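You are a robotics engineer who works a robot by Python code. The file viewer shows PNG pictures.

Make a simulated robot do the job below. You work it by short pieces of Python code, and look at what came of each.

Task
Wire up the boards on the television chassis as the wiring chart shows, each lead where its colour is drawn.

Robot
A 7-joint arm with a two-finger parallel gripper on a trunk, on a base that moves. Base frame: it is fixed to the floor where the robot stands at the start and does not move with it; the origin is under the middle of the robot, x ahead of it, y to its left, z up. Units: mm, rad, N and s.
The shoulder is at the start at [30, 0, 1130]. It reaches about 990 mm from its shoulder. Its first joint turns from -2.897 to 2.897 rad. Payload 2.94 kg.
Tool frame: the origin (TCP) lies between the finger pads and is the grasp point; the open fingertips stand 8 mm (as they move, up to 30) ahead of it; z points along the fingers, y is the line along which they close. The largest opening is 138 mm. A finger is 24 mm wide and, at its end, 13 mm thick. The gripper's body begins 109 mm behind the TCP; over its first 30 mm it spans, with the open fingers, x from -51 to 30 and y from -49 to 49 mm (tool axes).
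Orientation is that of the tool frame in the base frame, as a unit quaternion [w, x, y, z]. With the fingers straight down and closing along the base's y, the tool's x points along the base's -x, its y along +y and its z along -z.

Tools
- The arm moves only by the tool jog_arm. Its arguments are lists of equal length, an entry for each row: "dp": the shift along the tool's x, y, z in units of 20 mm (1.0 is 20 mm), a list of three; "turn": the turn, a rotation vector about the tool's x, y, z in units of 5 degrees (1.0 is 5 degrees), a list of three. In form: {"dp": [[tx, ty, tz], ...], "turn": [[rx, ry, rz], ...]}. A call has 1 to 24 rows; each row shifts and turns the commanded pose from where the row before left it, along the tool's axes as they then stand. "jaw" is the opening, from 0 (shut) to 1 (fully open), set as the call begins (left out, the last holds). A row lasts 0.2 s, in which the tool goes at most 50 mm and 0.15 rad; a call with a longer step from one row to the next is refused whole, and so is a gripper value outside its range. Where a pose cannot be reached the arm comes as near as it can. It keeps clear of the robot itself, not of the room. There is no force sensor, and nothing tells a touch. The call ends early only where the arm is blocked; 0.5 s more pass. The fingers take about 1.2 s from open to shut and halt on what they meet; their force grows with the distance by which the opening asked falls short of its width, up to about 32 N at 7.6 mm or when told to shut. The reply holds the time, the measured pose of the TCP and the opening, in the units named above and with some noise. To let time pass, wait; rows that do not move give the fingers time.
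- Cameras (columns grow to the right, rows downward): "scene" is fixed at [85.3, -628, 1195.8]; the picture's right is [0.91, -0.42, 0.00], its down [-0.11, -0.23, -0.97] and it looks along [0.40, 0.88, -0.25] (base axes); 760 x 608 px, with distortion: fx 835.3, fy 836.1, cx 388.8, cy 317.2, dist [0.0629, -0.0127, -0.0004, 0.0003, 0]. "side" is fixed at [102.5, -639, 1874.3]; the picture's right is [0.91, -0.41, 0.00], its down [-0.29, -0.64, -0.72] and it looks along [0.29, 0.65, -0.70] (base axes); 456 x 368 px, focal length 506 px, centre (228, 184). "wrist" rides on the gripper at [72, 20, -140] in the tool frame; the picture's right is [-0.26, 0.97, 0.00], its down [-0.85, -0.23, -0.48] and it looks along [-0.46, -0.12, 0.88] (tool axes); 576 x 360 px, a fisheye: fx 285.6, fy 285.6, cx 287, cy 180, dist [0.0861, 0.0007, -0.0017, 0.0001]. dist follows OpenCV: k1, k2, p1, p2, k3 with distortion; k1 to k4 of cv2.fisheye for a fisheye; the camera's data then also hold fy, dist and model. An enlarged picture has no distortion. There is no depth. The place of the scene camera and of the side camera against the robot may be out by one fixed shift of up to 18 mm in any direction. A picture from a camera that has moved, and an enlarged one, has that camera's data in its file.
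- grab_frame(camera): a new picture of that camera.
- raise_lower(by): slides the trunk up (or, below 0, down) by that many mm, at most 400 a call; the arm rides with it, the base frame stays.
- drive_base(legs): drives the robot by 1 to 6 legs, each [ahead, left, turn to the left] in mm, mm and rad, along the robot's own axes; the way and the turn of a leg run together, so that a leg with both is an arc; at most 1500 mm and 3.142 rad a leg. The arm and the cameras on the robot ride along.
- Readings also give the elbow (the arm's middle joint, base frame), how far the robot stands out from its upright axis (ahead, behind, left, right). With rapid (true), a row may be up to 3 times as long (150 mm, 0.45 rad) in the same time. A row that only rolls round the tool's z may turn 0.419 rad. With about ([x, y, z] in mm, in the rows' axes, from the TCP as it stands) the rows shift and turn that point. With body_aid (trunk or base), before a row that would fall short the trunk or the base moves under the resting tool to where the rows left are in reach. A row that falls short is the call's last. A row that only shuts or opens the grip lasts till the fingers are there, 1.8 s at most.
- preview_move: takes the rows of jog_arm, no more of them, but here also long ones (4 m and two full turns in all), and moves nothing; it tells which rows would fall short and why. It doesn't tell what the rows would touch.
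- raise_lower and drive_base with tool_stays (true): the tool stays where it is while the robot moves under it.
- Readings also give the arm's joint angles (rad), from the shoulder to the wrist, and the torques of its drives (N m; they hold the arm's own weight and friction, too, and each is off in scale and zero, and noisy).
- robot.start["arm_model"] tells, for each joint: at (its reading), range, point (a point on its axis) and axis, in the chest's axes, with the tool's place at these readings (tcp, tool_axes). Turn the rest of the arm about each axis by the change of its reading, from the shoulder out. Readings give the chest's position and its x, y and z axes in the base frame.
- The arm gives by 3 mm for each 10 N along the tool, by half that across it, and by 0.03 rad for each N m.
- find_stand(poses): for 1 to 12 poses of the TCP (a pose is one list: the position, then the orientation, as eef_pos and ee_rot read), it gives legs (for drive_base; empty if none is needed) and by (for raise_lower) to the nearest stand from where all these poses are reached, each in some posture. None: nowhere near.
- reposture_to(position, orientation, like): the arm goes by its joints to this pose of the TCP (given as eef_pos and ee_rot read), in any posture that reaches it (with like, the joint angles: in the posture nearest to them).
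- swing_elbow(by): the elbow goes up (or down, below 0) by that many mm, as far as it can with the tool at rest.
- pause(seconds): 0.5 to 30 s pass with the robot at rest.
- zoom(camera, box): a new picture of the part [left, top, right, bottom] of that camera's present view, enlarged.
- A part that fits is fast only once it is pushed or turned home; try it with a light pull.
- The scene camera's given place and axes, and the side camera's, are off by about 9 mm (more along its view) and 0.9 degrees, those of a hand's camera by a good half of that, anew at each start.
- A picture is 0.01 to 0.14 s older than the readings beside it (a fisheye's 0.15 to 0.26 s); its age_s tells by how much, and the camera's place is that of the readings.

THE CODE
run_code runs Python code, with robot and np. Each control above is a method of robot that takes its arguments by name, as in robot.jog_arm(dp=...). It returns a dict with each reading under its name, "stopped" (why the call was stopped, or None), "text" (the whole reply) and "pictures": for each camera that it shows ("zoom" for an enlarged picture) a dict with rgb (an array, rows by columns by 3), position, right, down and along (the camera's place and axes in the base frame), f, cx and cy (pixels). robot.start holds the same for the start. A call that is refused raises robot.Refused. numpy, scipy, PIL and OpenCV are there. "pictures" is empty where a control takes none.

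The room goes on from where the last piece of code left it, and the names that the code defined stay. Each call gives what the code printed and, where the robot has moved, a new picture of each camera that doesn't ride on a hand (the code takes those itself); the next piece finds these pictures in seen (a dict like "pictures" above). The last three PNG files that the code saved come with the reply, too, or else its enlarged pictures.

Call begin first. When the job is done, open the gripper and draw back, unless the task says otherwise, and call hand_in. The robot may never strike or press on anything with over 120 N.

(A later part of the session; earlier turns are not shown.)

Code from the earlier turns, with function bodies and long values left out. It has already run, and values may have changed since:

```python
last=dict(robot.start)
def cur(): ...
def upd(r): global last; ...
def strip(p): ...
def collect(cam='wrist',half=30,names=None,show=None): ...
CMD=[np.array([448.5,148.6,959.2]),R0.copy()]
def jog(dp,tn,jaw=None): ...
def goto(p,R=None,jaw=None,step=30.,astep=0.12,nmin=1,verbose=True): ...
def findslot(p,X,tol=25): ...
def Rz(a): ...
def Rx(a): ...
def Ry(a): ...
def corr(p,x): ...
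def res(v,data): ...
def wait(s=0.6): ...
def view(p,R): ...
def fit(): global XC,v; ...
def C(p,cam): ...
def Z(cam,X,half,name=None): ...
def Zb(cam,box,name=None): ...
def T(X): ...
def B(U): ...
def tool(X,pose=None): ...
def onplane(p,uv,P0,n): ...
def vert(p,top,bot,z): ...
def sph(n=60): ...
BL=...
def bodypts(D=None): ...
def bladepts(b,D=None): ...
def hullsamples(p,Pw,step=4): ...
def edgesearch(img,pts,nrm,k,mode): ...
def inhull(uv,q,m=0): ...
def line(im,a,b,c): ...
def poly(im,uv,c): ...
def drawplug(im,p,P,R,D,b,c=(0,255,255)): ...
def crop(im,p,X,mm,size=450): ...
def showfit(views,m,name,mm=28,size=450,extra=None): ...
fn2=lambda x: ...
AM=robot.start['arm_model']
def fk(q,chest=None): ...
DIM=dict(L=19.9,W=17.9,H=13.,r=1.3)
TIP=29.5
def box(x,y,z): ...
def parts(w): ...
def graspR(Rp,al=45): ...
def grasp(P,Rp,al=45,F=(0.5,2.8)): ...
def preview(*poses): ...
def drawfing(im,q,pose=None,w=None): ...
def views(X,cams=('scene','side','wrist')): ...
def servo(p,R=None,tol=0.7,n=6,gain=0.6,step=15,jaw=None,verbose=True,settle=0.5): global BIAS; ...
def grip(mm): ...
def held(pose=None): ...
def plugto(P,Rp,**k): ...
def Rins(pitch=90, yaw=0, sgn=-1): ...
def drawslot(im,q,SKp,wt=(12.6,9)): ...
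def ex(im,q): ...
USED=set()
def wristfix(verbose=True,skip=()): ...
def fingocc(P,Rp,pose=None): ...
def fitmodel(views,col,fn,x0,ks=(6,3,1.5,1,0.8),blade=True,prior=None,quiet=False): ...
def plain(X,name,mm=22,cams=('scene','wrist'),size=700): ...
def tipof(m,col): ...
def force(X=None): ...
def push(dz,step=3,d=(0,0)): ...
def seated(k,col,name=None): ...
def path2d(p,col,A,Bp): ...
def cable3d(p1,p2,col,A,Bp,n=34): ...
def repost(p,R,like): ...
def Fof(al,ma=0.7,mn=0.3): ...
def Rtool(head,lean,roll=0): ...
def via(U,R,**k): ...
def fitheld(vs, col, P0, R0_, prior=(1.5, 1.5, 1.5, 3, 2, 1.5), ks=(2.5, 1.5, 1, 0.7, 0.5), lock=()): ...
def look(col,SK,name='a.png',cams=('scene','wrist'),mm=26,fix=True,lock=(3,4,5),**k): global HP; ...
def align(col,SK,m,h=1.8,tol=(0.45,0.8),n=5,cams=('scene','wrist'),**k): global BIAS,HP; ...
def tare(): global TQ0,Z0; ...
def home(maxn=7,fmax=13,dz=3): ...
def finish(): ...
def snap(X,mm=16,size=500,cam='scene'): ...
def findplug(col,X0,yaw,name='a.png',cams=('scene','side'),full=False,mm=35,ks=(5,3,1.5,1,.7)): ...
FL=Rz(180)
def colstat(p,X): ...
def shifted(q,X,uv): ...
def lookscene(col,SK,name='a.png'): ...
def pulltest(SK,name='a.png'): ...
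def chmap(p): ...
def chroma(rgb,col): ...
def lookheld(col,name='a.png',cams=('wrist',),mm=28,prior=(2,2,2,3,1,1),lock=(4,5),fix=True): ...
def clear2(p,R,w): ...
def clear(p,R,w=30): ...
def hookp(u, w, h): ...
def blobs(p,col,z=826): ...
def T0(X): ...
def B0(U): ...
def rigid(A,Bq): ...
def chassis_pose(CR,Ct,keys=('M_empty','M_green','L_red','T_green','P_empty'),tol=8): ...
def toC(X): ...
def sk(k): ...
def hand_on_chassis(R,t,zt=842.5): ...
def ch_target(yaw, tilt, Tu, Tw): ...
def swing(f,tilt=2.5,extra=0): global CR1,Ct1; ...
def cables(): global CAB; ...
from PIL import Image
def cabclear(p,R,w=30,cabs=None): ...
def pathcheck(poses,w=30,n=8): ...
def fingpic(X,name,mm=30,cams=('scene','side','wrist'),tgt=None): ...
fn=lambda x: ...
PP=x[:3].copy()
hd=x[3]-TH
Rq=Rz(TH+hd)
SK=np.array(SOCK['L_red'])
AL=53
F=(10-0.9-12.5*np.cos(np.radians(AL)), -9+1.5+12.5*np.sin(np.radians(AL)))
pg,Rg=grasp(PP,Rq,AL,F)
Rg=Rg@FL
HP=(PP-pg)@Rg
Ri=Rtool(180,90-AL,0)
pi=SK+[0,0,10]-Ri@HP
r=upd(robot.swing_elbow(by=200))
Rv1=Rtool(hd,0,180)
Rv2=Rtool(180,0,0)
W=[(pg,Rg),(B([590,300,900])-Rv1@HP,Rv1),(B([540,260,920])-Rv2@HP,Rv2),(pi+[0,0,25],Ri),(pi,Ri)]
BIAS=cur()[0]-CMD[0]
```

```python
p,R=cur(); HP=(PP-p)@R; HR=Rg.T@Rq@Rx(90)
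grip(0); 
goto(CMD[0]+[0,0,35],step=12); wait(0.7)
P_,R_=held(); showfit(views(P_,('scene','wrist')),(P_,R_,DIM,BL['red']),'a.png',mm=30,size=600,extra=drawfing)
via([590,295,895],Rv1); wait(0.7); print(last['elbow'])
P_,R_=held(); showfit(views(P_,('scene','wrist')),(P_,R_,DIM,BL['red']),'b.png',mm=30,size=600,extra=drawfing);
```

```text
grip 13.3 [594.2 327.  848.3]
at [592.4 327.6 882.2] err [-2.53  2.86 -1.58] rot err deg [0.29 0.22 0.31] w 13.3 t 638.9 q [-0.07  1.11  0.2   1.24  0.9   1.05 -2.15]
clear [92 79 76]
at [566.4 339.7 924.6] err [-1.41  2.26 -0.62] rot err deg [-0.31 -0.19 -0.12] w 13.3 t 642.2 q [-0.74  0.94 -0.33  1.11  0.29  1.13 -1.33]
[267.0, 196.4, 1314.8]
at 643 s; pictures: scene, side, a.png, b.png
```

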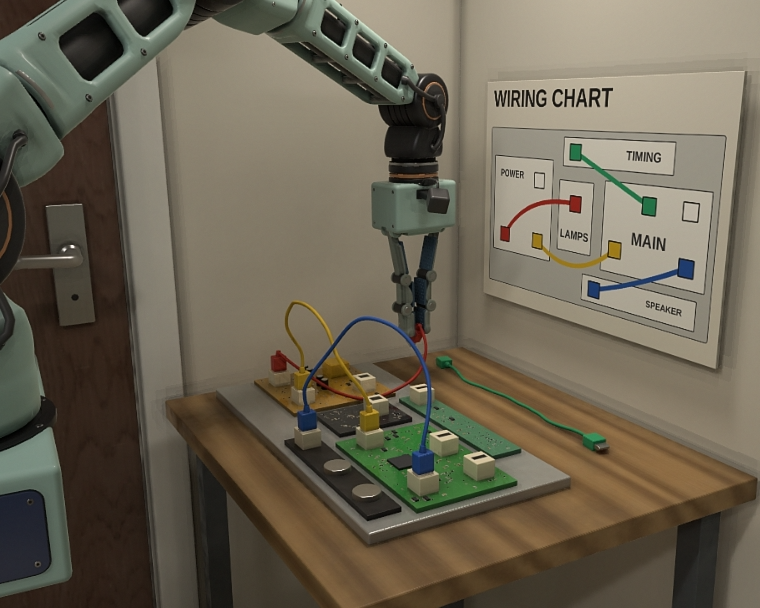

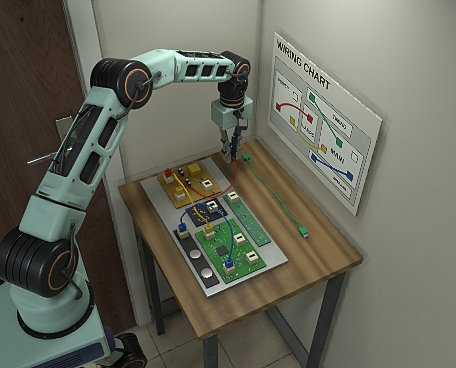

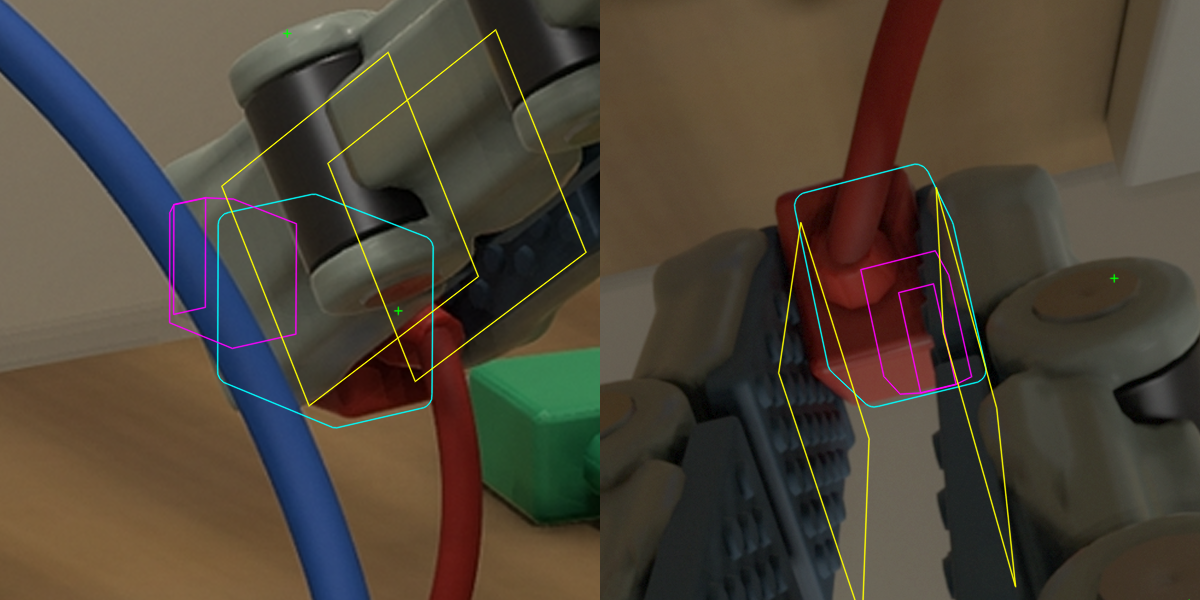

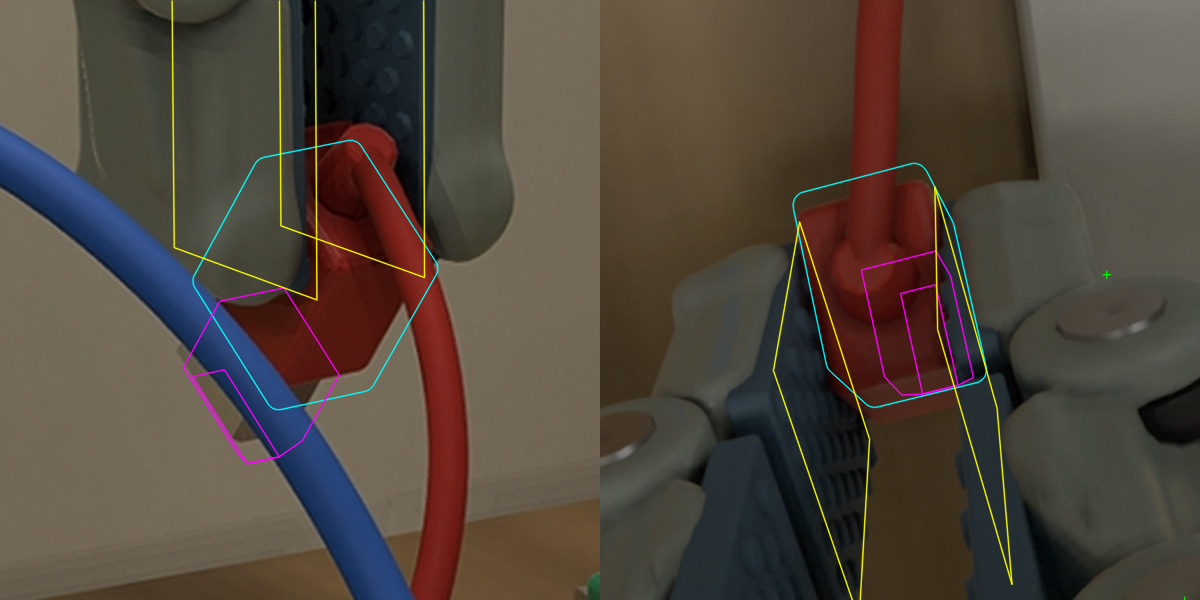

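```python
W=[(B([545,245,925])-Rv2@HP,Rv2)]; pathcheck(W,14)
via([545,245,925],Rv2); wait(0.7); print(last['elbow'])
Zb('scene',[250,270,480,454],'a.png'); Zb('side',[150,120,280,250],'b.png');
```

```text
leg to [548. 245. 955.] walls/height [92. 79. 76.] {'yel': ('fr', 122), 'blue': ('cam', 152)}
clear [134 132 106]
at [530.1 284.  956.3] err [0.66 1.86 1.08] rot err deg [-0.12  0.11 -0.16] w 13.3 t 647.1 q [-0.96  0.83 -0.72  1.41  0.57  1.12  0.08]
[207.1, 219.8, 1355.1]
at 648 s; pictures: scene, side, a.png, b.png
```

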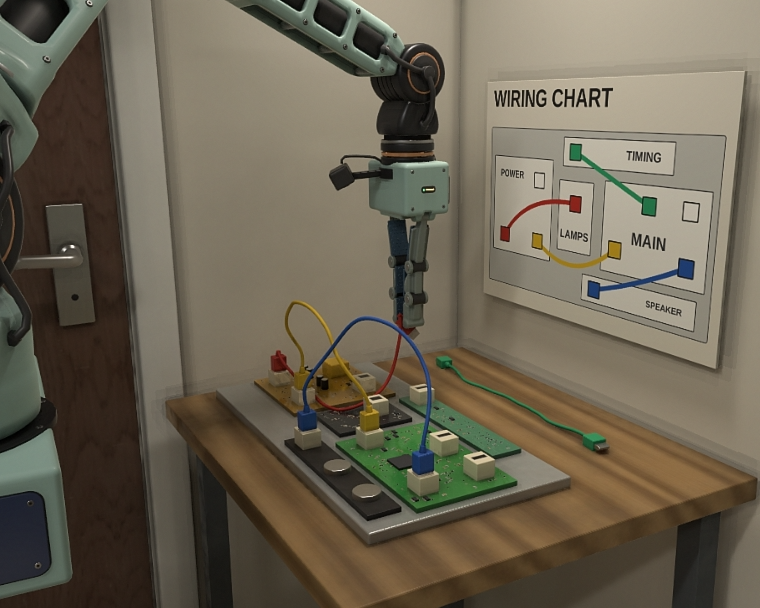

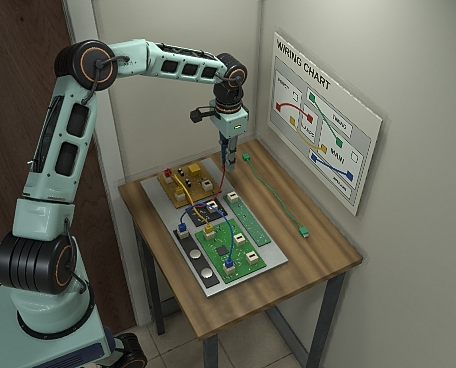

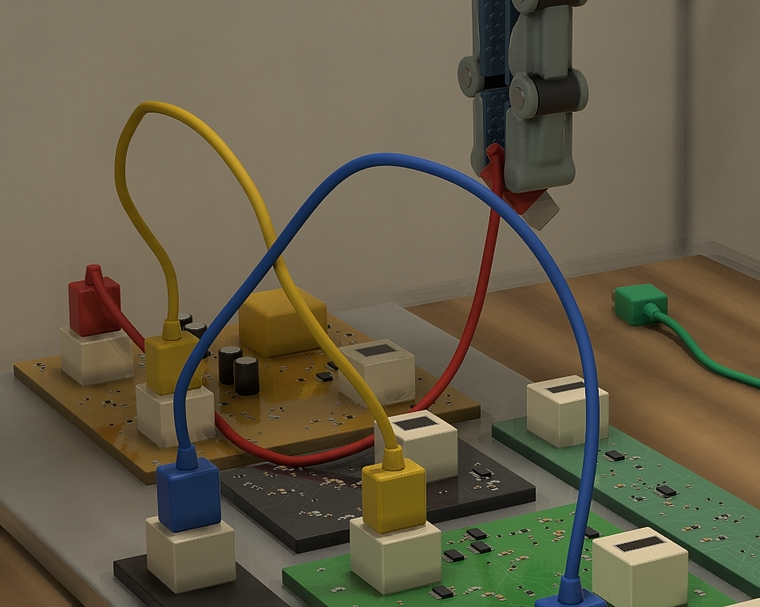

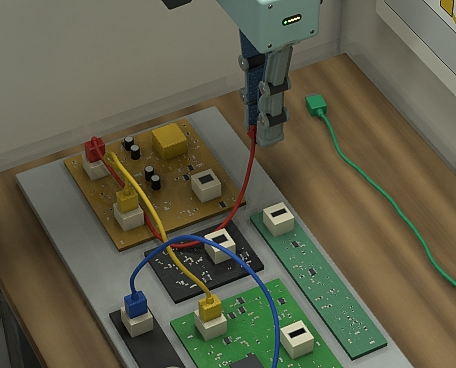

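```python
Rm=Rtool(180,15,0)
W=[(B([505,225,922])-Rm@HP,Rm),(B([477,204,912])-Ri@HP,Ri)]; pathcheck(W,14); preview(*W)
via([505,225,922],Rm,step=12); via([477,204,912],Ri,step=12); wait(0.7); print(last['elbow'])
Zb('scene',[250,270,480,454],'a.png'); Zb('side',[150,120,280,250],'b.png')
Image.fromarray(robot.grab_frame(camera='wrist')['pictures']['wrist']['rgb']).resize((1152,720)).save('c.png')
```

```text
leg to [515. 225. 951.] walls/height [ 96. 132.  99.] {'yel': ('fr', 88), 'blue': ('fl', 115)}
leg to [497. 204. 935.] walls/height [ 21. 152.  84.] {'yel': ('fr', 67), 'blue': ('fl', 85)}
every row is in reach
clear [ 96 152  99]
at [499.5 261.  949.8] err [ 0.87  1.03 -0.71] rot err deg [ 0.28 -0.04 -0.05] w 13.3 t 649.0 q [-0.83  0.89 -0.66  1.3   0.57  1.39  0.05]
clear [ 21 173  84]
at [484.3 239.7 935.7] err [2.26 1.92 1.13] rot err deg [0.15 0.13 0.12] w 13.3 t 650.4 q [-0.61  1.14 -0.54  0.92  0.59  1.84  0.08]
[316.9, 181.9, 1253.6]
at 651 s; pictures: scene, side, a.png, b.png, c.png
```

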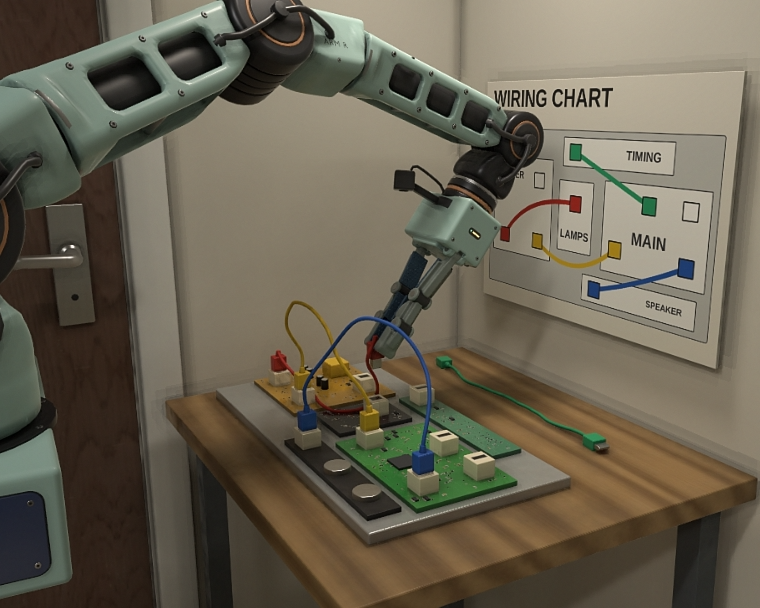

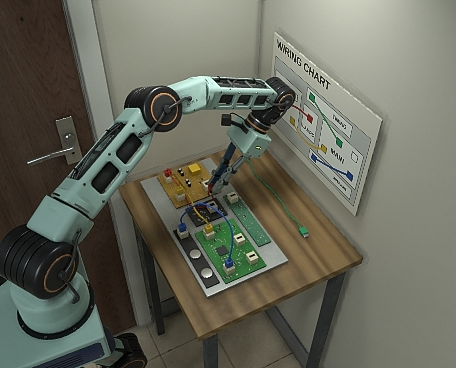

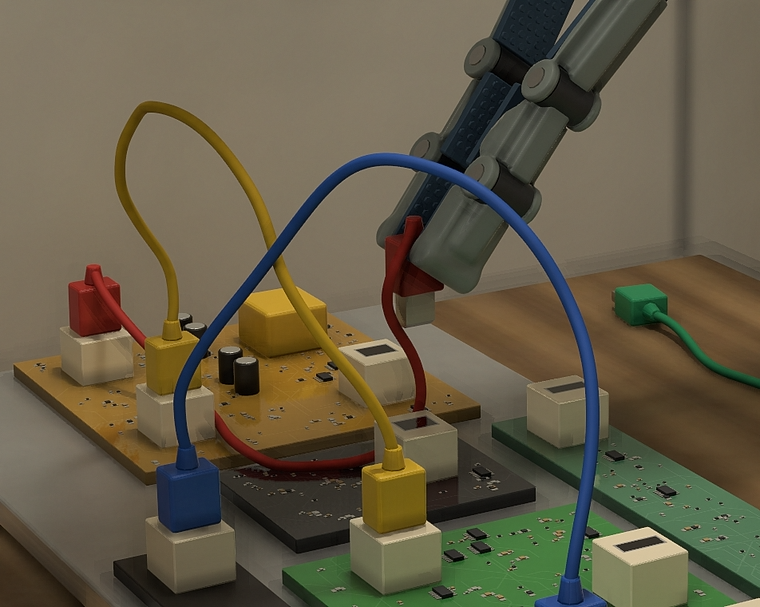

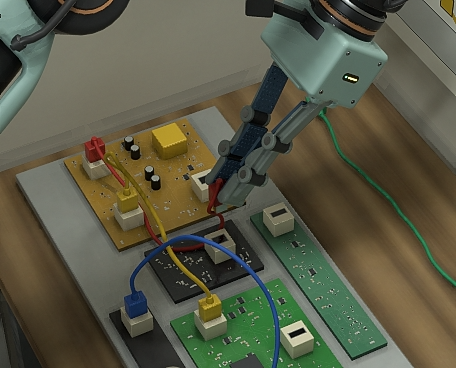

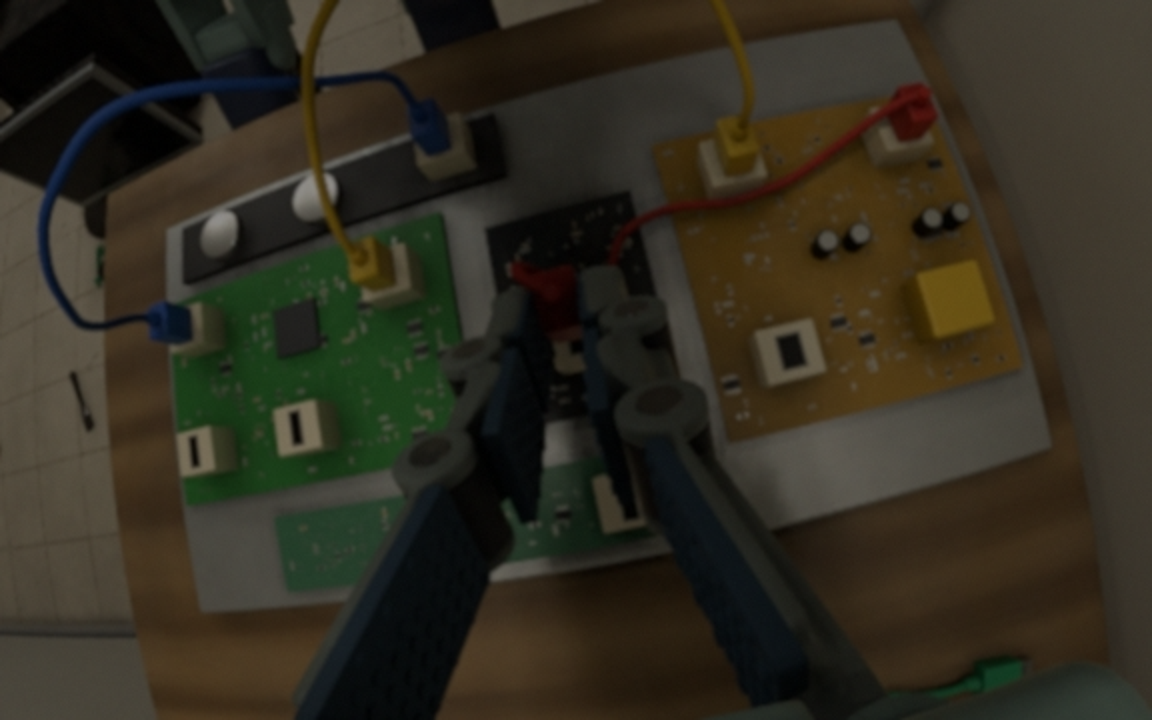

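```python
P_,R_=held(); print(T(P_))
plain(P_+[0,0,-18],'a.png',mm=48,cams=('scene','side','wrist'),size=560)
```

```text
[479.38 205.58 912.82]
at 651 s; pictures: a.png
```

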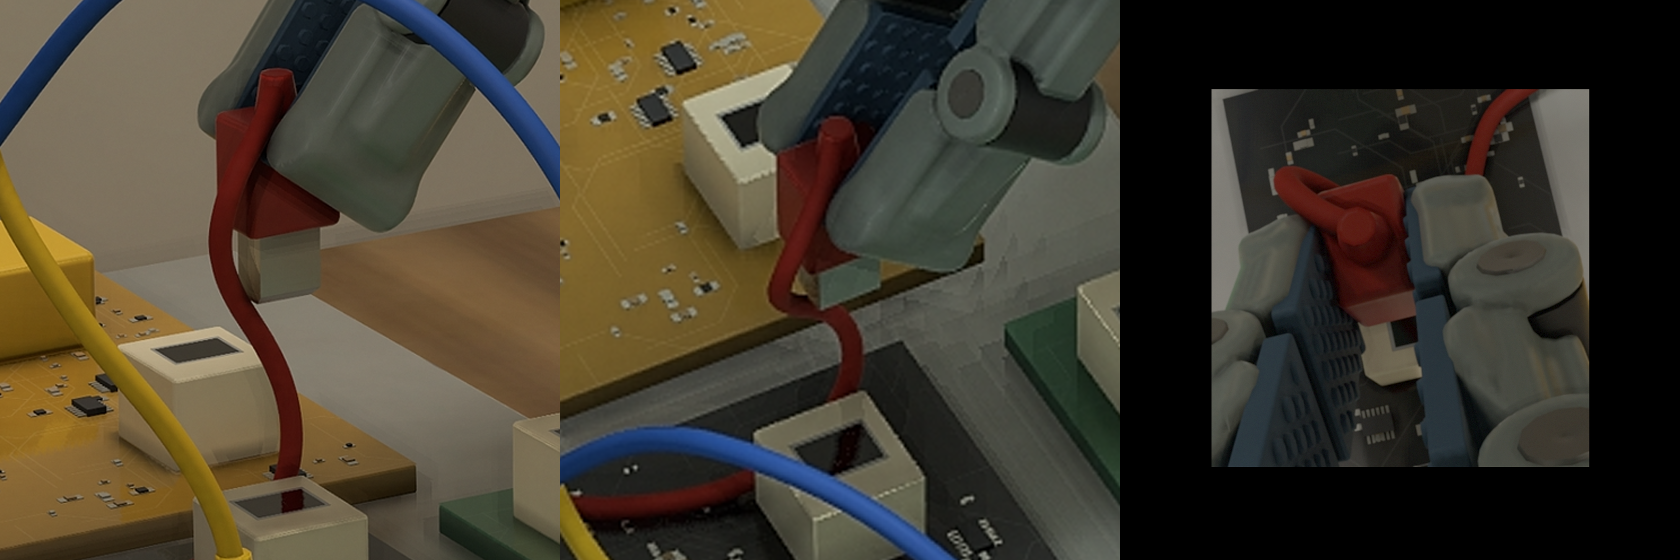

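```python
Us=[[480,190,945],[436,182,940],[432,182,895]]
W=[(B(U)-Ri@HP,Ri) for U in Us]; pathcheck(W,14); preview(*W)
for U in Us[:2]: via(U,Ri,step=12)
wait(0.7); Zb('scene',[250,290,450,450],'a.png')
via(Us[2],Ri,step=10); wait(0.7)
Zb('scene',[250,290,450,450],'b.png'); Zb('side',[160,150,260,250],'c.png');
```

```text
leg to [500. 190. 968.] walls/height [ 18. 173.  84.] {'yel': ('fr', 67), 'blue': ('fl', 78)}
leg to [456. 182. 963.] walls/height [ 18. 187. 112.] {'yel': ('fl', 33), 'blue': ('fl', 34)}
leg to [452. 182. 918.] walls/height [ 62. 195.  67.] {'yel': ('fl', 27), 'blue': ('fl', 34)}
every row is in reach
clear [ 18 187 117]
at [486.7 224.2 968.1] err [0.7  0.19 0.53] rot err deg [ 0.15 -0.02  0.11] w 13.3 t 652.0 q [-0.6   1.09 -0.55  0.93  0.56  1.88  0.07]
clear [ 62 195 112]
at [444.2 216.2 962.7] err [1.55 3.19 0.13] rot err deg [ 0.15 -0.02  0.11] w 13.3 t 653.4 q [-0.7   0.97 -0.6   1.22  0.55  1.76 -0.  ]
clear [ 66 195  67]
at [439.4 214.9 915.2] err [ 0.74  2.17 -2.37] rot err deg [0.15 0.13 0.12] w 13.3 t 655.5 q [-0.69  1.03 -0.57  1.25  0.56  1.67 -0.02]
at 656 s; pictures: scene, side, a.png, b.png, c.png
```

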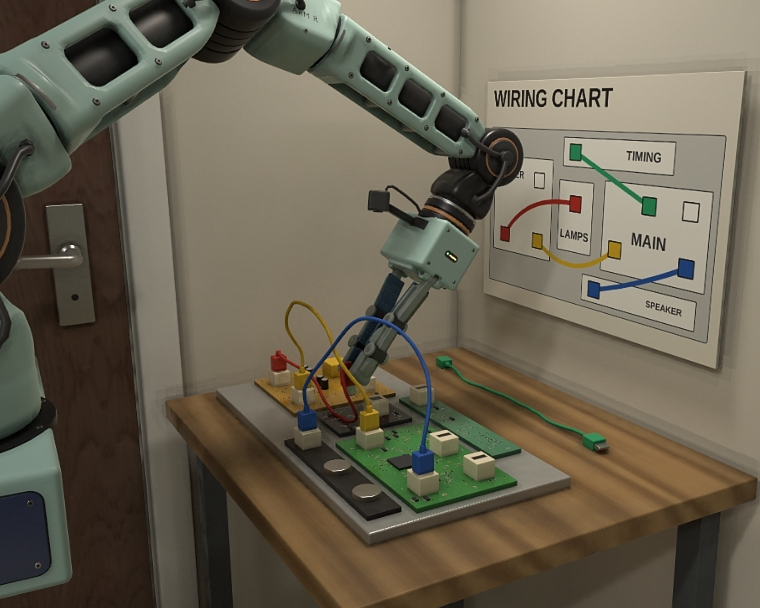

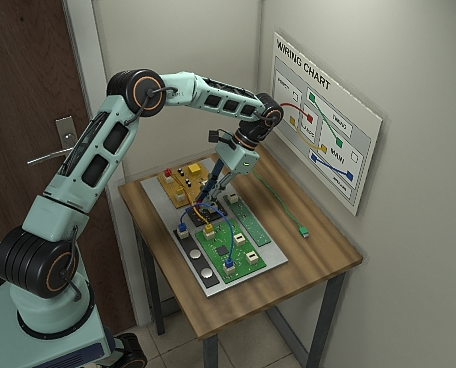

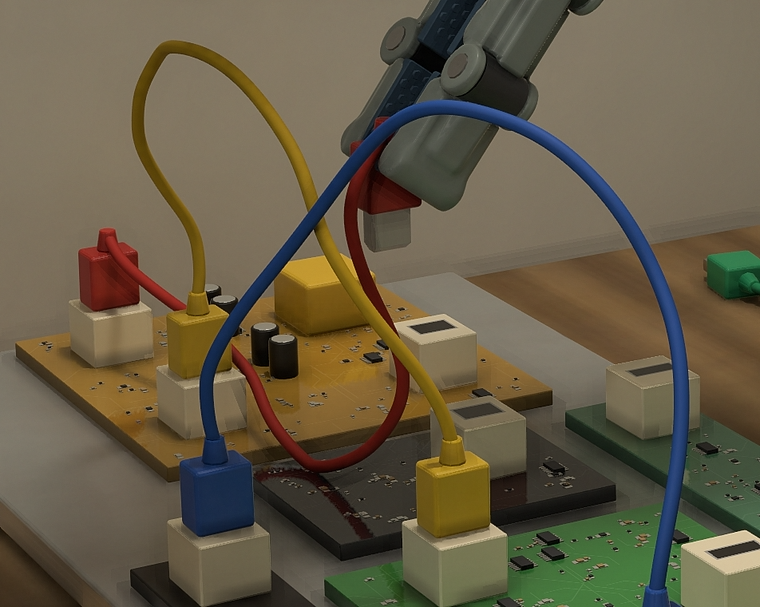

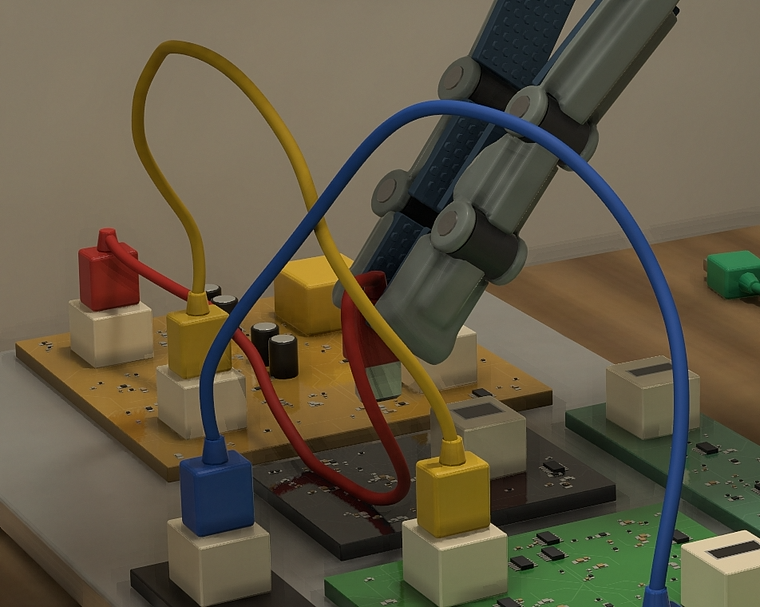

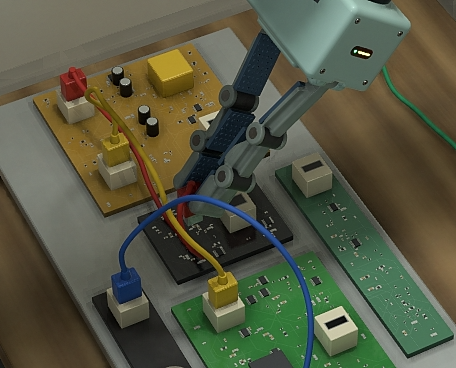

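```python
via([455,190,890],Ri,step=10); via([476,200,888],Ri,step=10); wait(0.7)
Zb('scene',[250,290,450,450],'b.png')
P_,R_=held(); print(T(P_)); plain(P_+[0,0,-14],'a.png',mm=34,cams=('scene','side','wrist'),size=560)
```

```text
clear [ 43 187  62]
at [462.2 223.9 911.1] err [ 1.14  1.61 -1.47] rot err deg [0.15 0.09 0.11] w 13.3 t 657.3 q [-0.65  1.1  -0.55  1.1   0.57  1.73  0.02]
clear [ 22 177  60]
at [481.9 236.8 909.3] err [ 0.58  3.08 -1.27] rot err deg [0.   0.09 0.04] w 13.3 t 658.3 q [-0.61  1.17 -0.53  0.95  0.58  1.79  0.07]
[476.44 202.9  886.86]
at 659 s; pictures: scene, side, b.png, a.png
```

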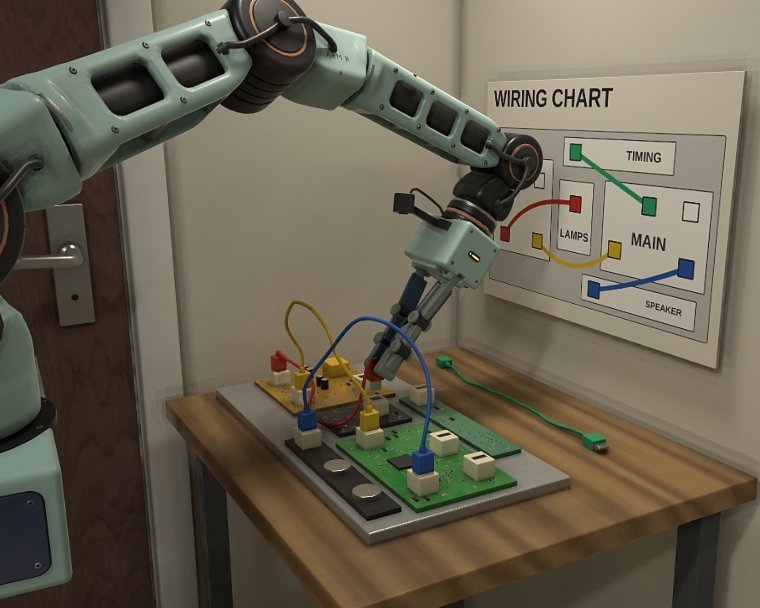

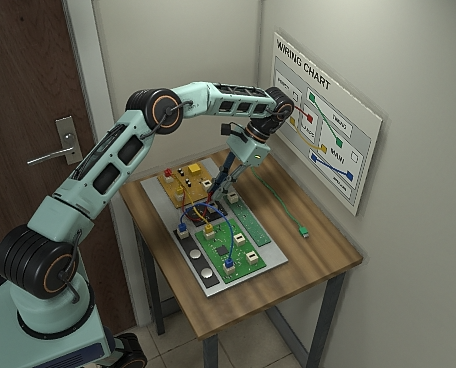

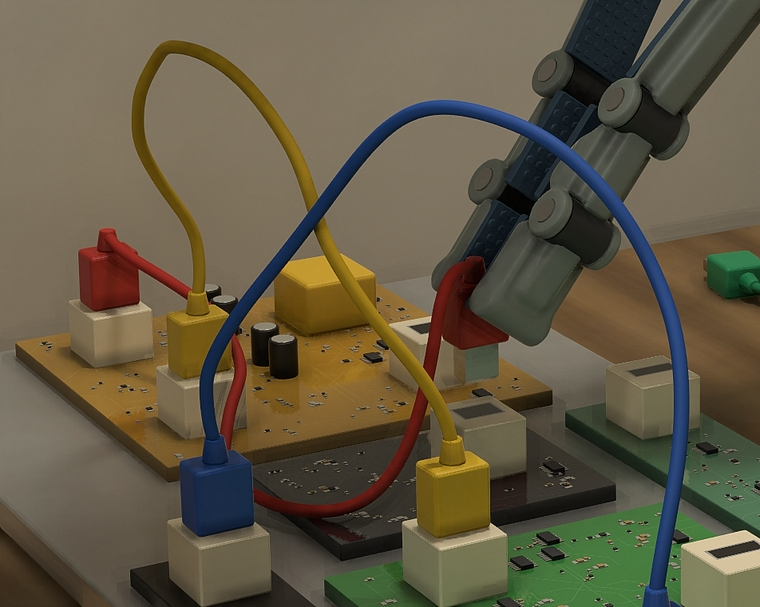

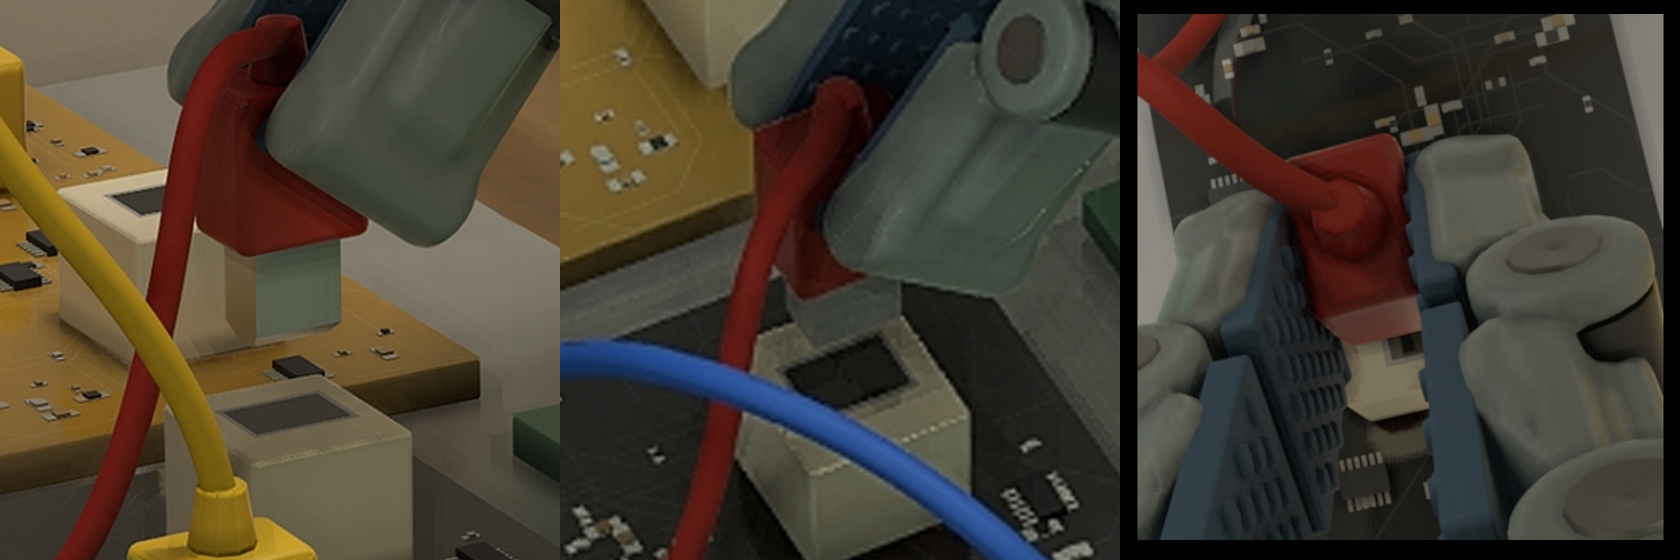

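```python
HALF=6.2
def fingocc(P,Rp,pose=None):
    p,R=pose or cur(); y0=((P-p)@R)[1]; o=[]
    for sg in(-1,1):
        o.append(box([-13,13],[y0+sg*HALF,y0+sg*(HALF+15.4)],[TIP+1,-10])@R.T+p)
    return o,p,R
def look2(col,SK,name='a.png',cams=('scene','side','wrist'),mm=24,skip=(),lock=(3,5),**k):
    P_,R_=held(); xw=wristfix(skip=skip); X=P_+R_[:,0]*14
    vs=[Z(c,X,{'scene':62,'side':38,'wrist':48}[c]) for c in cams]
    vs=[corr(p,xw) if p['cam']=='wrist' else p for p in vs]
    m=fitheld(vs,col,P_,R_,lock=lock,**k); wt=(12.6,9) if col in('red','yel') else (15,5.5); ims=[]
    for p in vs:
        im,q=crop(p['rgb'],p,X,mm,600); drawplug(im,q,*m); drawslot(im,q,SK,wt); ims.append(im)
    Image.fromarray(np.hstack(ims)).save(name)
    print('tip-socket (u,w,z)',T(tipof(m,col)-SK),'axis',T(m[1][:,0]),'width axis',T(m[1][:,1]))
    p,R=cur(); print('HP',(m[0]-p)@R,'was',HP); return m
m=look2('red',SK,skip=('L_red','T_green'))
```

```text
wristfix [ 0.76  0.39  0.55 -0.13 -0.18 -0.15] [('M_empty', [-0.01, 0.03]), ('M_green', [0.02, -0.04]), ('P_empty', [-0.01, 0.01])]
fit [ 0.17 -0.28  2.25  0.    0.39  0.  ] n [32, 45, 14, 8, 42, 0] med 0.078
tip-socket (u,w,z) [-0.18  0.21 10.86] axis [ 0.01  0.   -1.  ] width axis [1.   0.   0.01]
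HP [ 3.84 -0.33 28.33] was [ 2.6  -0.05 30.22]
at 659 s; pictures: a.png
```

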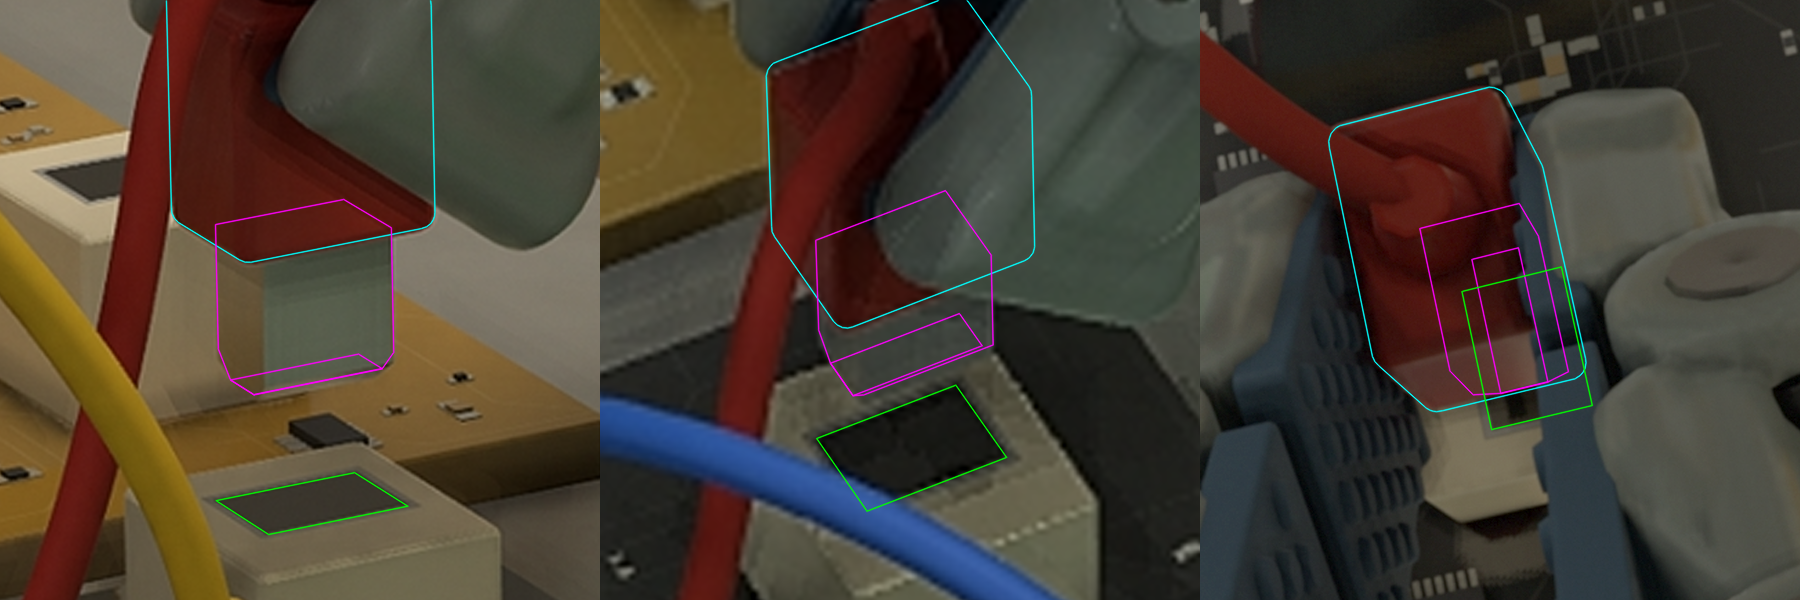

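```python
def align2(col,SK,m,h=2.5,tol=(0.5,0.7),n=5,**k):
    global HP,BIAS
    for i in range(n):
        p,R=cur(); HP=(m[0]-p)@R
        e=tipof(m,col)-(SK+[0,0,h]); eT=T(e)
        if abs(eT[0])<tol[0] and abs(eT[1])<tol[1] and abs(eT[2])<1.0: print('aligned'); return m
        if i==0 and np.linalg.norm(e)>3: BIAS=p-CMD[0]; goto(p-e-BIAS,step=6,verbose=False)
        else: goto(CMD[0]-e*0.6,step=6,verbose=False)
        wait(0.7); m=look2(col,SK,**k)
    p,R=cur(); HP=(m[0]-p)@R
    return m
m=align2('red',SK,m,skip=('L_red','T_green'))
```

```text
wristfix [ 0.04  0.17 -0.44 -0.11 -0.4  -0.14] [('M_empty', [-0.02, -0.01]), ('M_green', [0.03, 0.02]), ('P_empty', [-0.0, -0.01])]
fit [-0.31  1.18  0.24  0.    0.7   0.  ] n [38, 52, 12, 3, 46, 0] med 0.082
tip-socket (u,w,z) [ 0.81 -0.16  3.6 ] axis [ 0.01  0.   -1.  ] width axis [1.   0.   0.01]
HP [ 4.17  0.87 28.28] was [ 3.84 -0.33 28.33]
wristfix [ 0.34  1.03 -0.55 -0.22 -0.33 -0.08] [('M_empty', [-0.01, 0.01]), ('M_green', [0.02, -0.01]), ('P_empty', [-0.0, 0.0])]
fit [ 0.27  0.37 -0.21  0.    0.54  0.  ] n [37, 51, 10, 3, 49, 0] med 0.085
tip-socket (u,w,z) [ 0.79 -0.2   2.66] axis [ 0.01  0.   -1.  ] width axis [ 1.   -0.    0.01]
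HP [ 3.8   1.22 28.27] was [ 4.17  0.87 28.28]
wristfix [-0.45  0.54  0.02 -0.1  -0.28  0.08] [('M_empty', [-0.01, -0.0]), ('M_green', [0.01, 0.0]), ('P_empty', [-0.0, 0.0])]
fit [ 0.63 -0.12  0.96  0.    0.34  0.  ] n [36, 52, 10, 5, 49, 0] med 0.089
tip-socket (u,w,z) [-0.52  0.37  2.62] axis [ 0.01  0.   -1.  ] width axis [1.   0.   0.01]
HP [ 3.89  1.05 27.12] was [ 3.8   1.22 28.27]
wristfix [ 0.54  0.7   0.28 -0.17 -0.27 -0.07] [('M_empty', [-0.02, -0.0]), ('M_green', [0.03, 0.01]), ('P_empty', [-0.01, -0.0])]
fit [-0.39 -0.97 -0.69  0.    0.51  0.  ] n [37, 52, 9, 3, 50, 0] med 0.086
tip-socket (u,w,z) [0.02 1.26 2.53] axis [ 0.01  0.   -1.  ] width axis [1.   0.   0.01]
HP [ 3.84  0.11 27.95] was [ 3.89  1.05 27.12]
wristfix [ 0.51  0.71  0.27 -0.17 -0.26 -0.07] [('M_empty', [-0.02, -0.0]), ('M_green', [0.03, 0.01]), ('P_empty', [-0.01, -0.0])]
fit [ 0.   -0.02  0.03  0.    0.43  0.  ] n [37, 51, 10, 3, 50, 0] med 0.088
tip-socket (u,w,z) [-0.01  1.25  2.56] axis [ 0.01  0.   -1.  ] width axis [1.   0.   0.01]
HP [ 3.86  0.09 27.93] was [ 3.84  0.11 27.95]
at 665 s; pictures: scene, side, a.png
```

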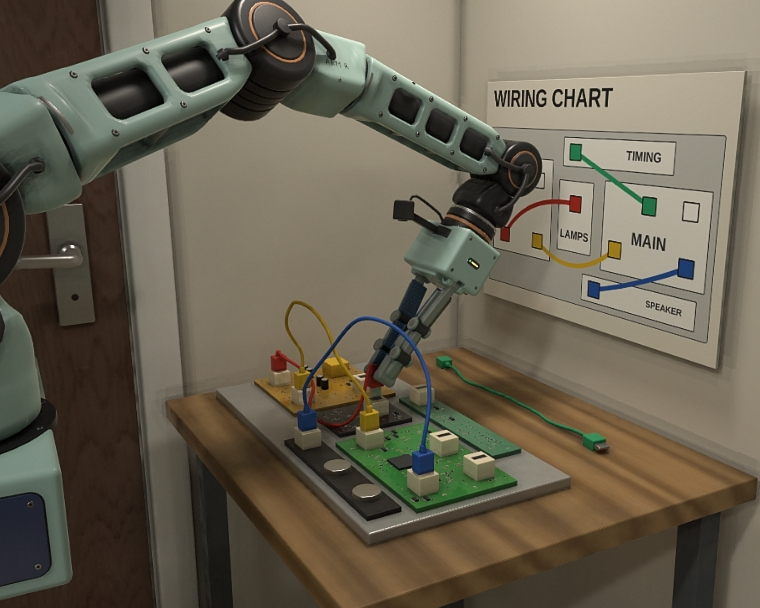

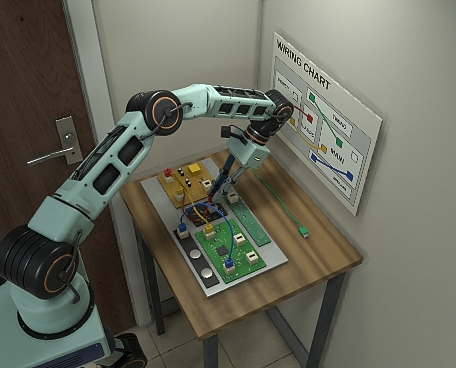

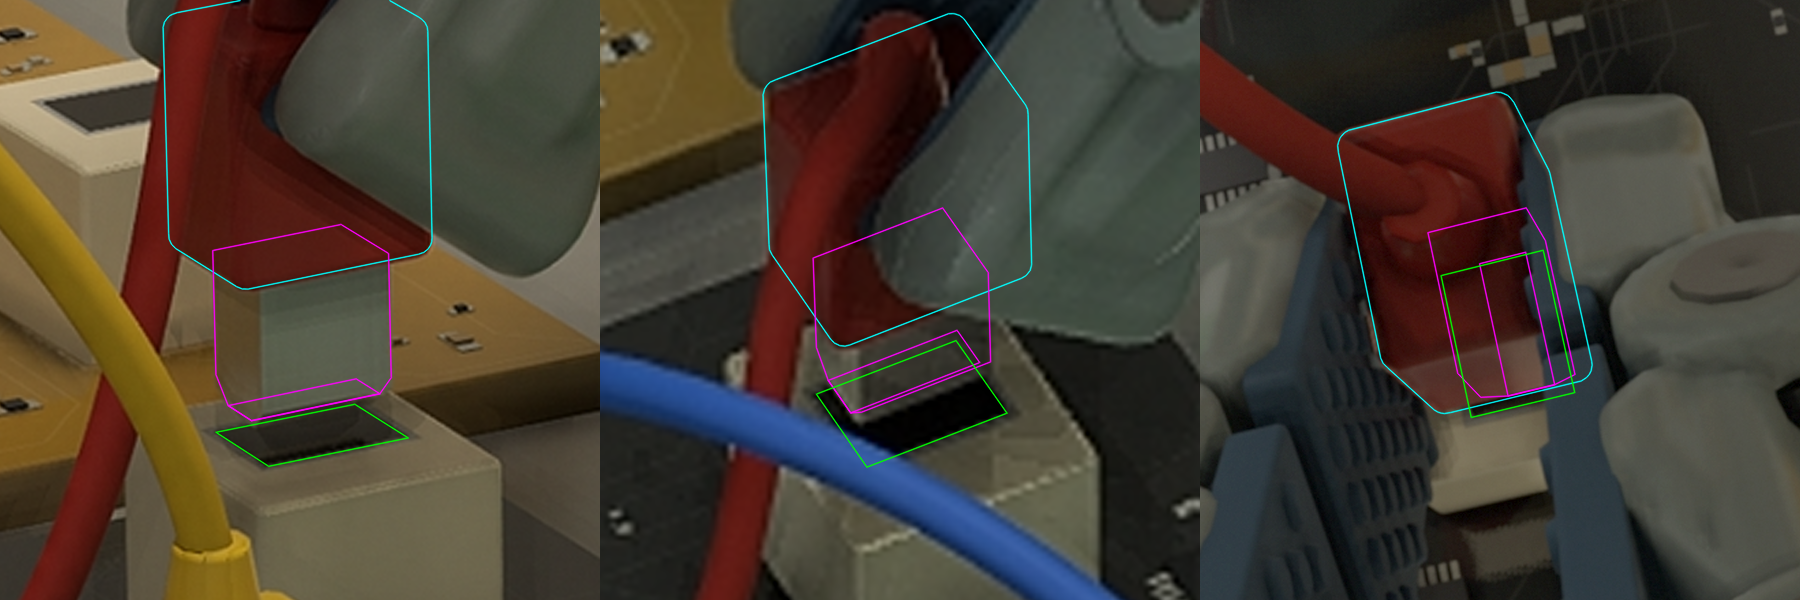

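```python
USED.add('L_red'); tare(); push(7,d=(0,-0.6))
plain(SK+[0,0,10],'a.png',mm=24,cams=('scene','side','wrist'),size=560)
```

```text
tare at [481.4 237.2 900.8] meas-cmd [ 0.49  4.49 -0.57]
push 7 at [481.7 236.2 894.6] meas-cmd [0.75 4.08 0.23] rot [0.25 0.24 0.08] w 13.3 F [ 0.46 -0.64 -2.48]
at 668 s; pictures: scene, side, a.png
```

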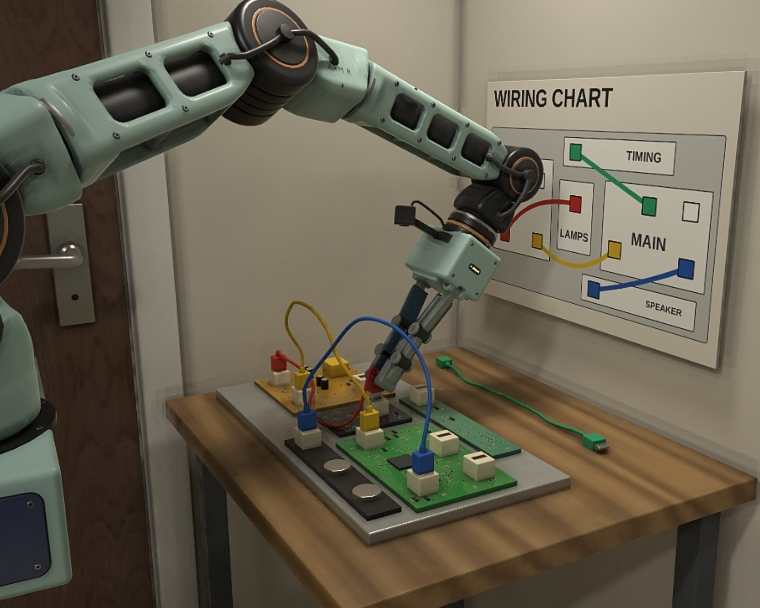

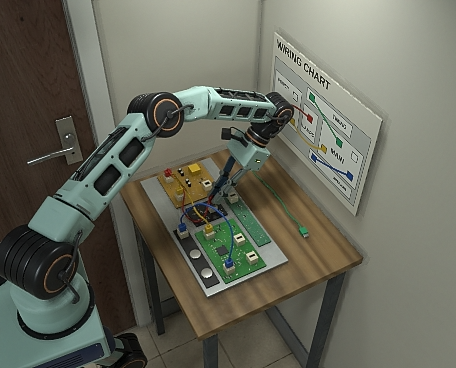

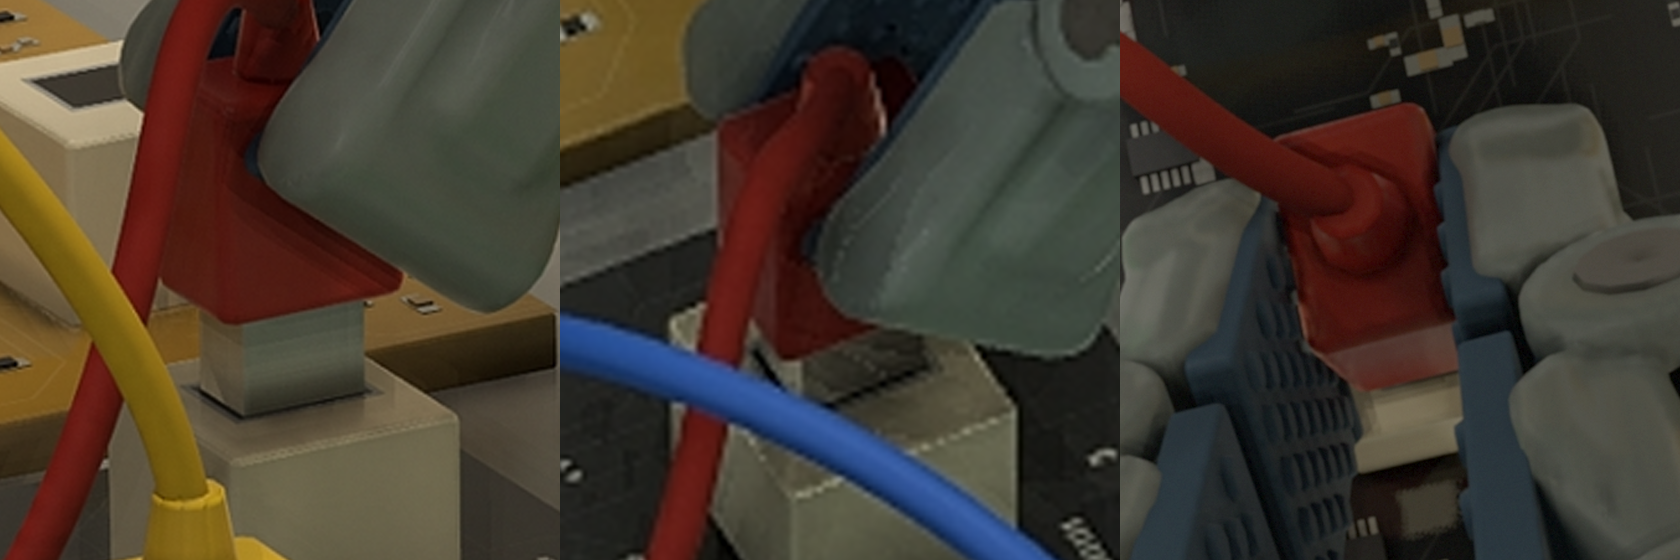

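```python
home(maxn=7,fmax=11.5)
plain(SK+[0,0,6],'a.png',mm=22,cams=('scene','side','wrist'),size=560)
```

```text
push 3 at [481.4 235.5 892.7] meas-cmd [0.45 3.38 1.33] rot [0.36 0.14 0.04] w 13.3 F [-0.89 -1.44 -2.22]
push 3 at [481.7 235.5 891. ] meas-cmd [0.75 3.38 2.63] rot [0.36 0.24 0.04] w 13.3 F [-1.41 -1.32 -5.81]
push 3 at [481.3 235.9 890.6] meas-cmd [0.35 3.78 5.23] rot [0.25 0.35 0.08] w 13.3 F [-0.96 -0.12 -8.55]
push 3 at [481.6 236.2 886.5] meas-cmd [0.65 4.08 4.13] rot [0.36 0.24 0.04] w 13.3 F [-1.42 -0.92 -6.8 ]
push 3 at [481.8 236.  885.2] meas-cmd [0.85 3.88 5.83] rot [0.36 0.24 0.04] w 13.3 F [ -2.27  -1.01 -11.23]
push 3 at [482.  236.  885.1] meas-cmd [1.05 3.88 8.73] rot [0.35 0.5  0.04] w 13.3 F [ -0.29  -1.63 -16.51]
travel 15.699999999999932
at 674 s; pictures: scene, side, a.png
```

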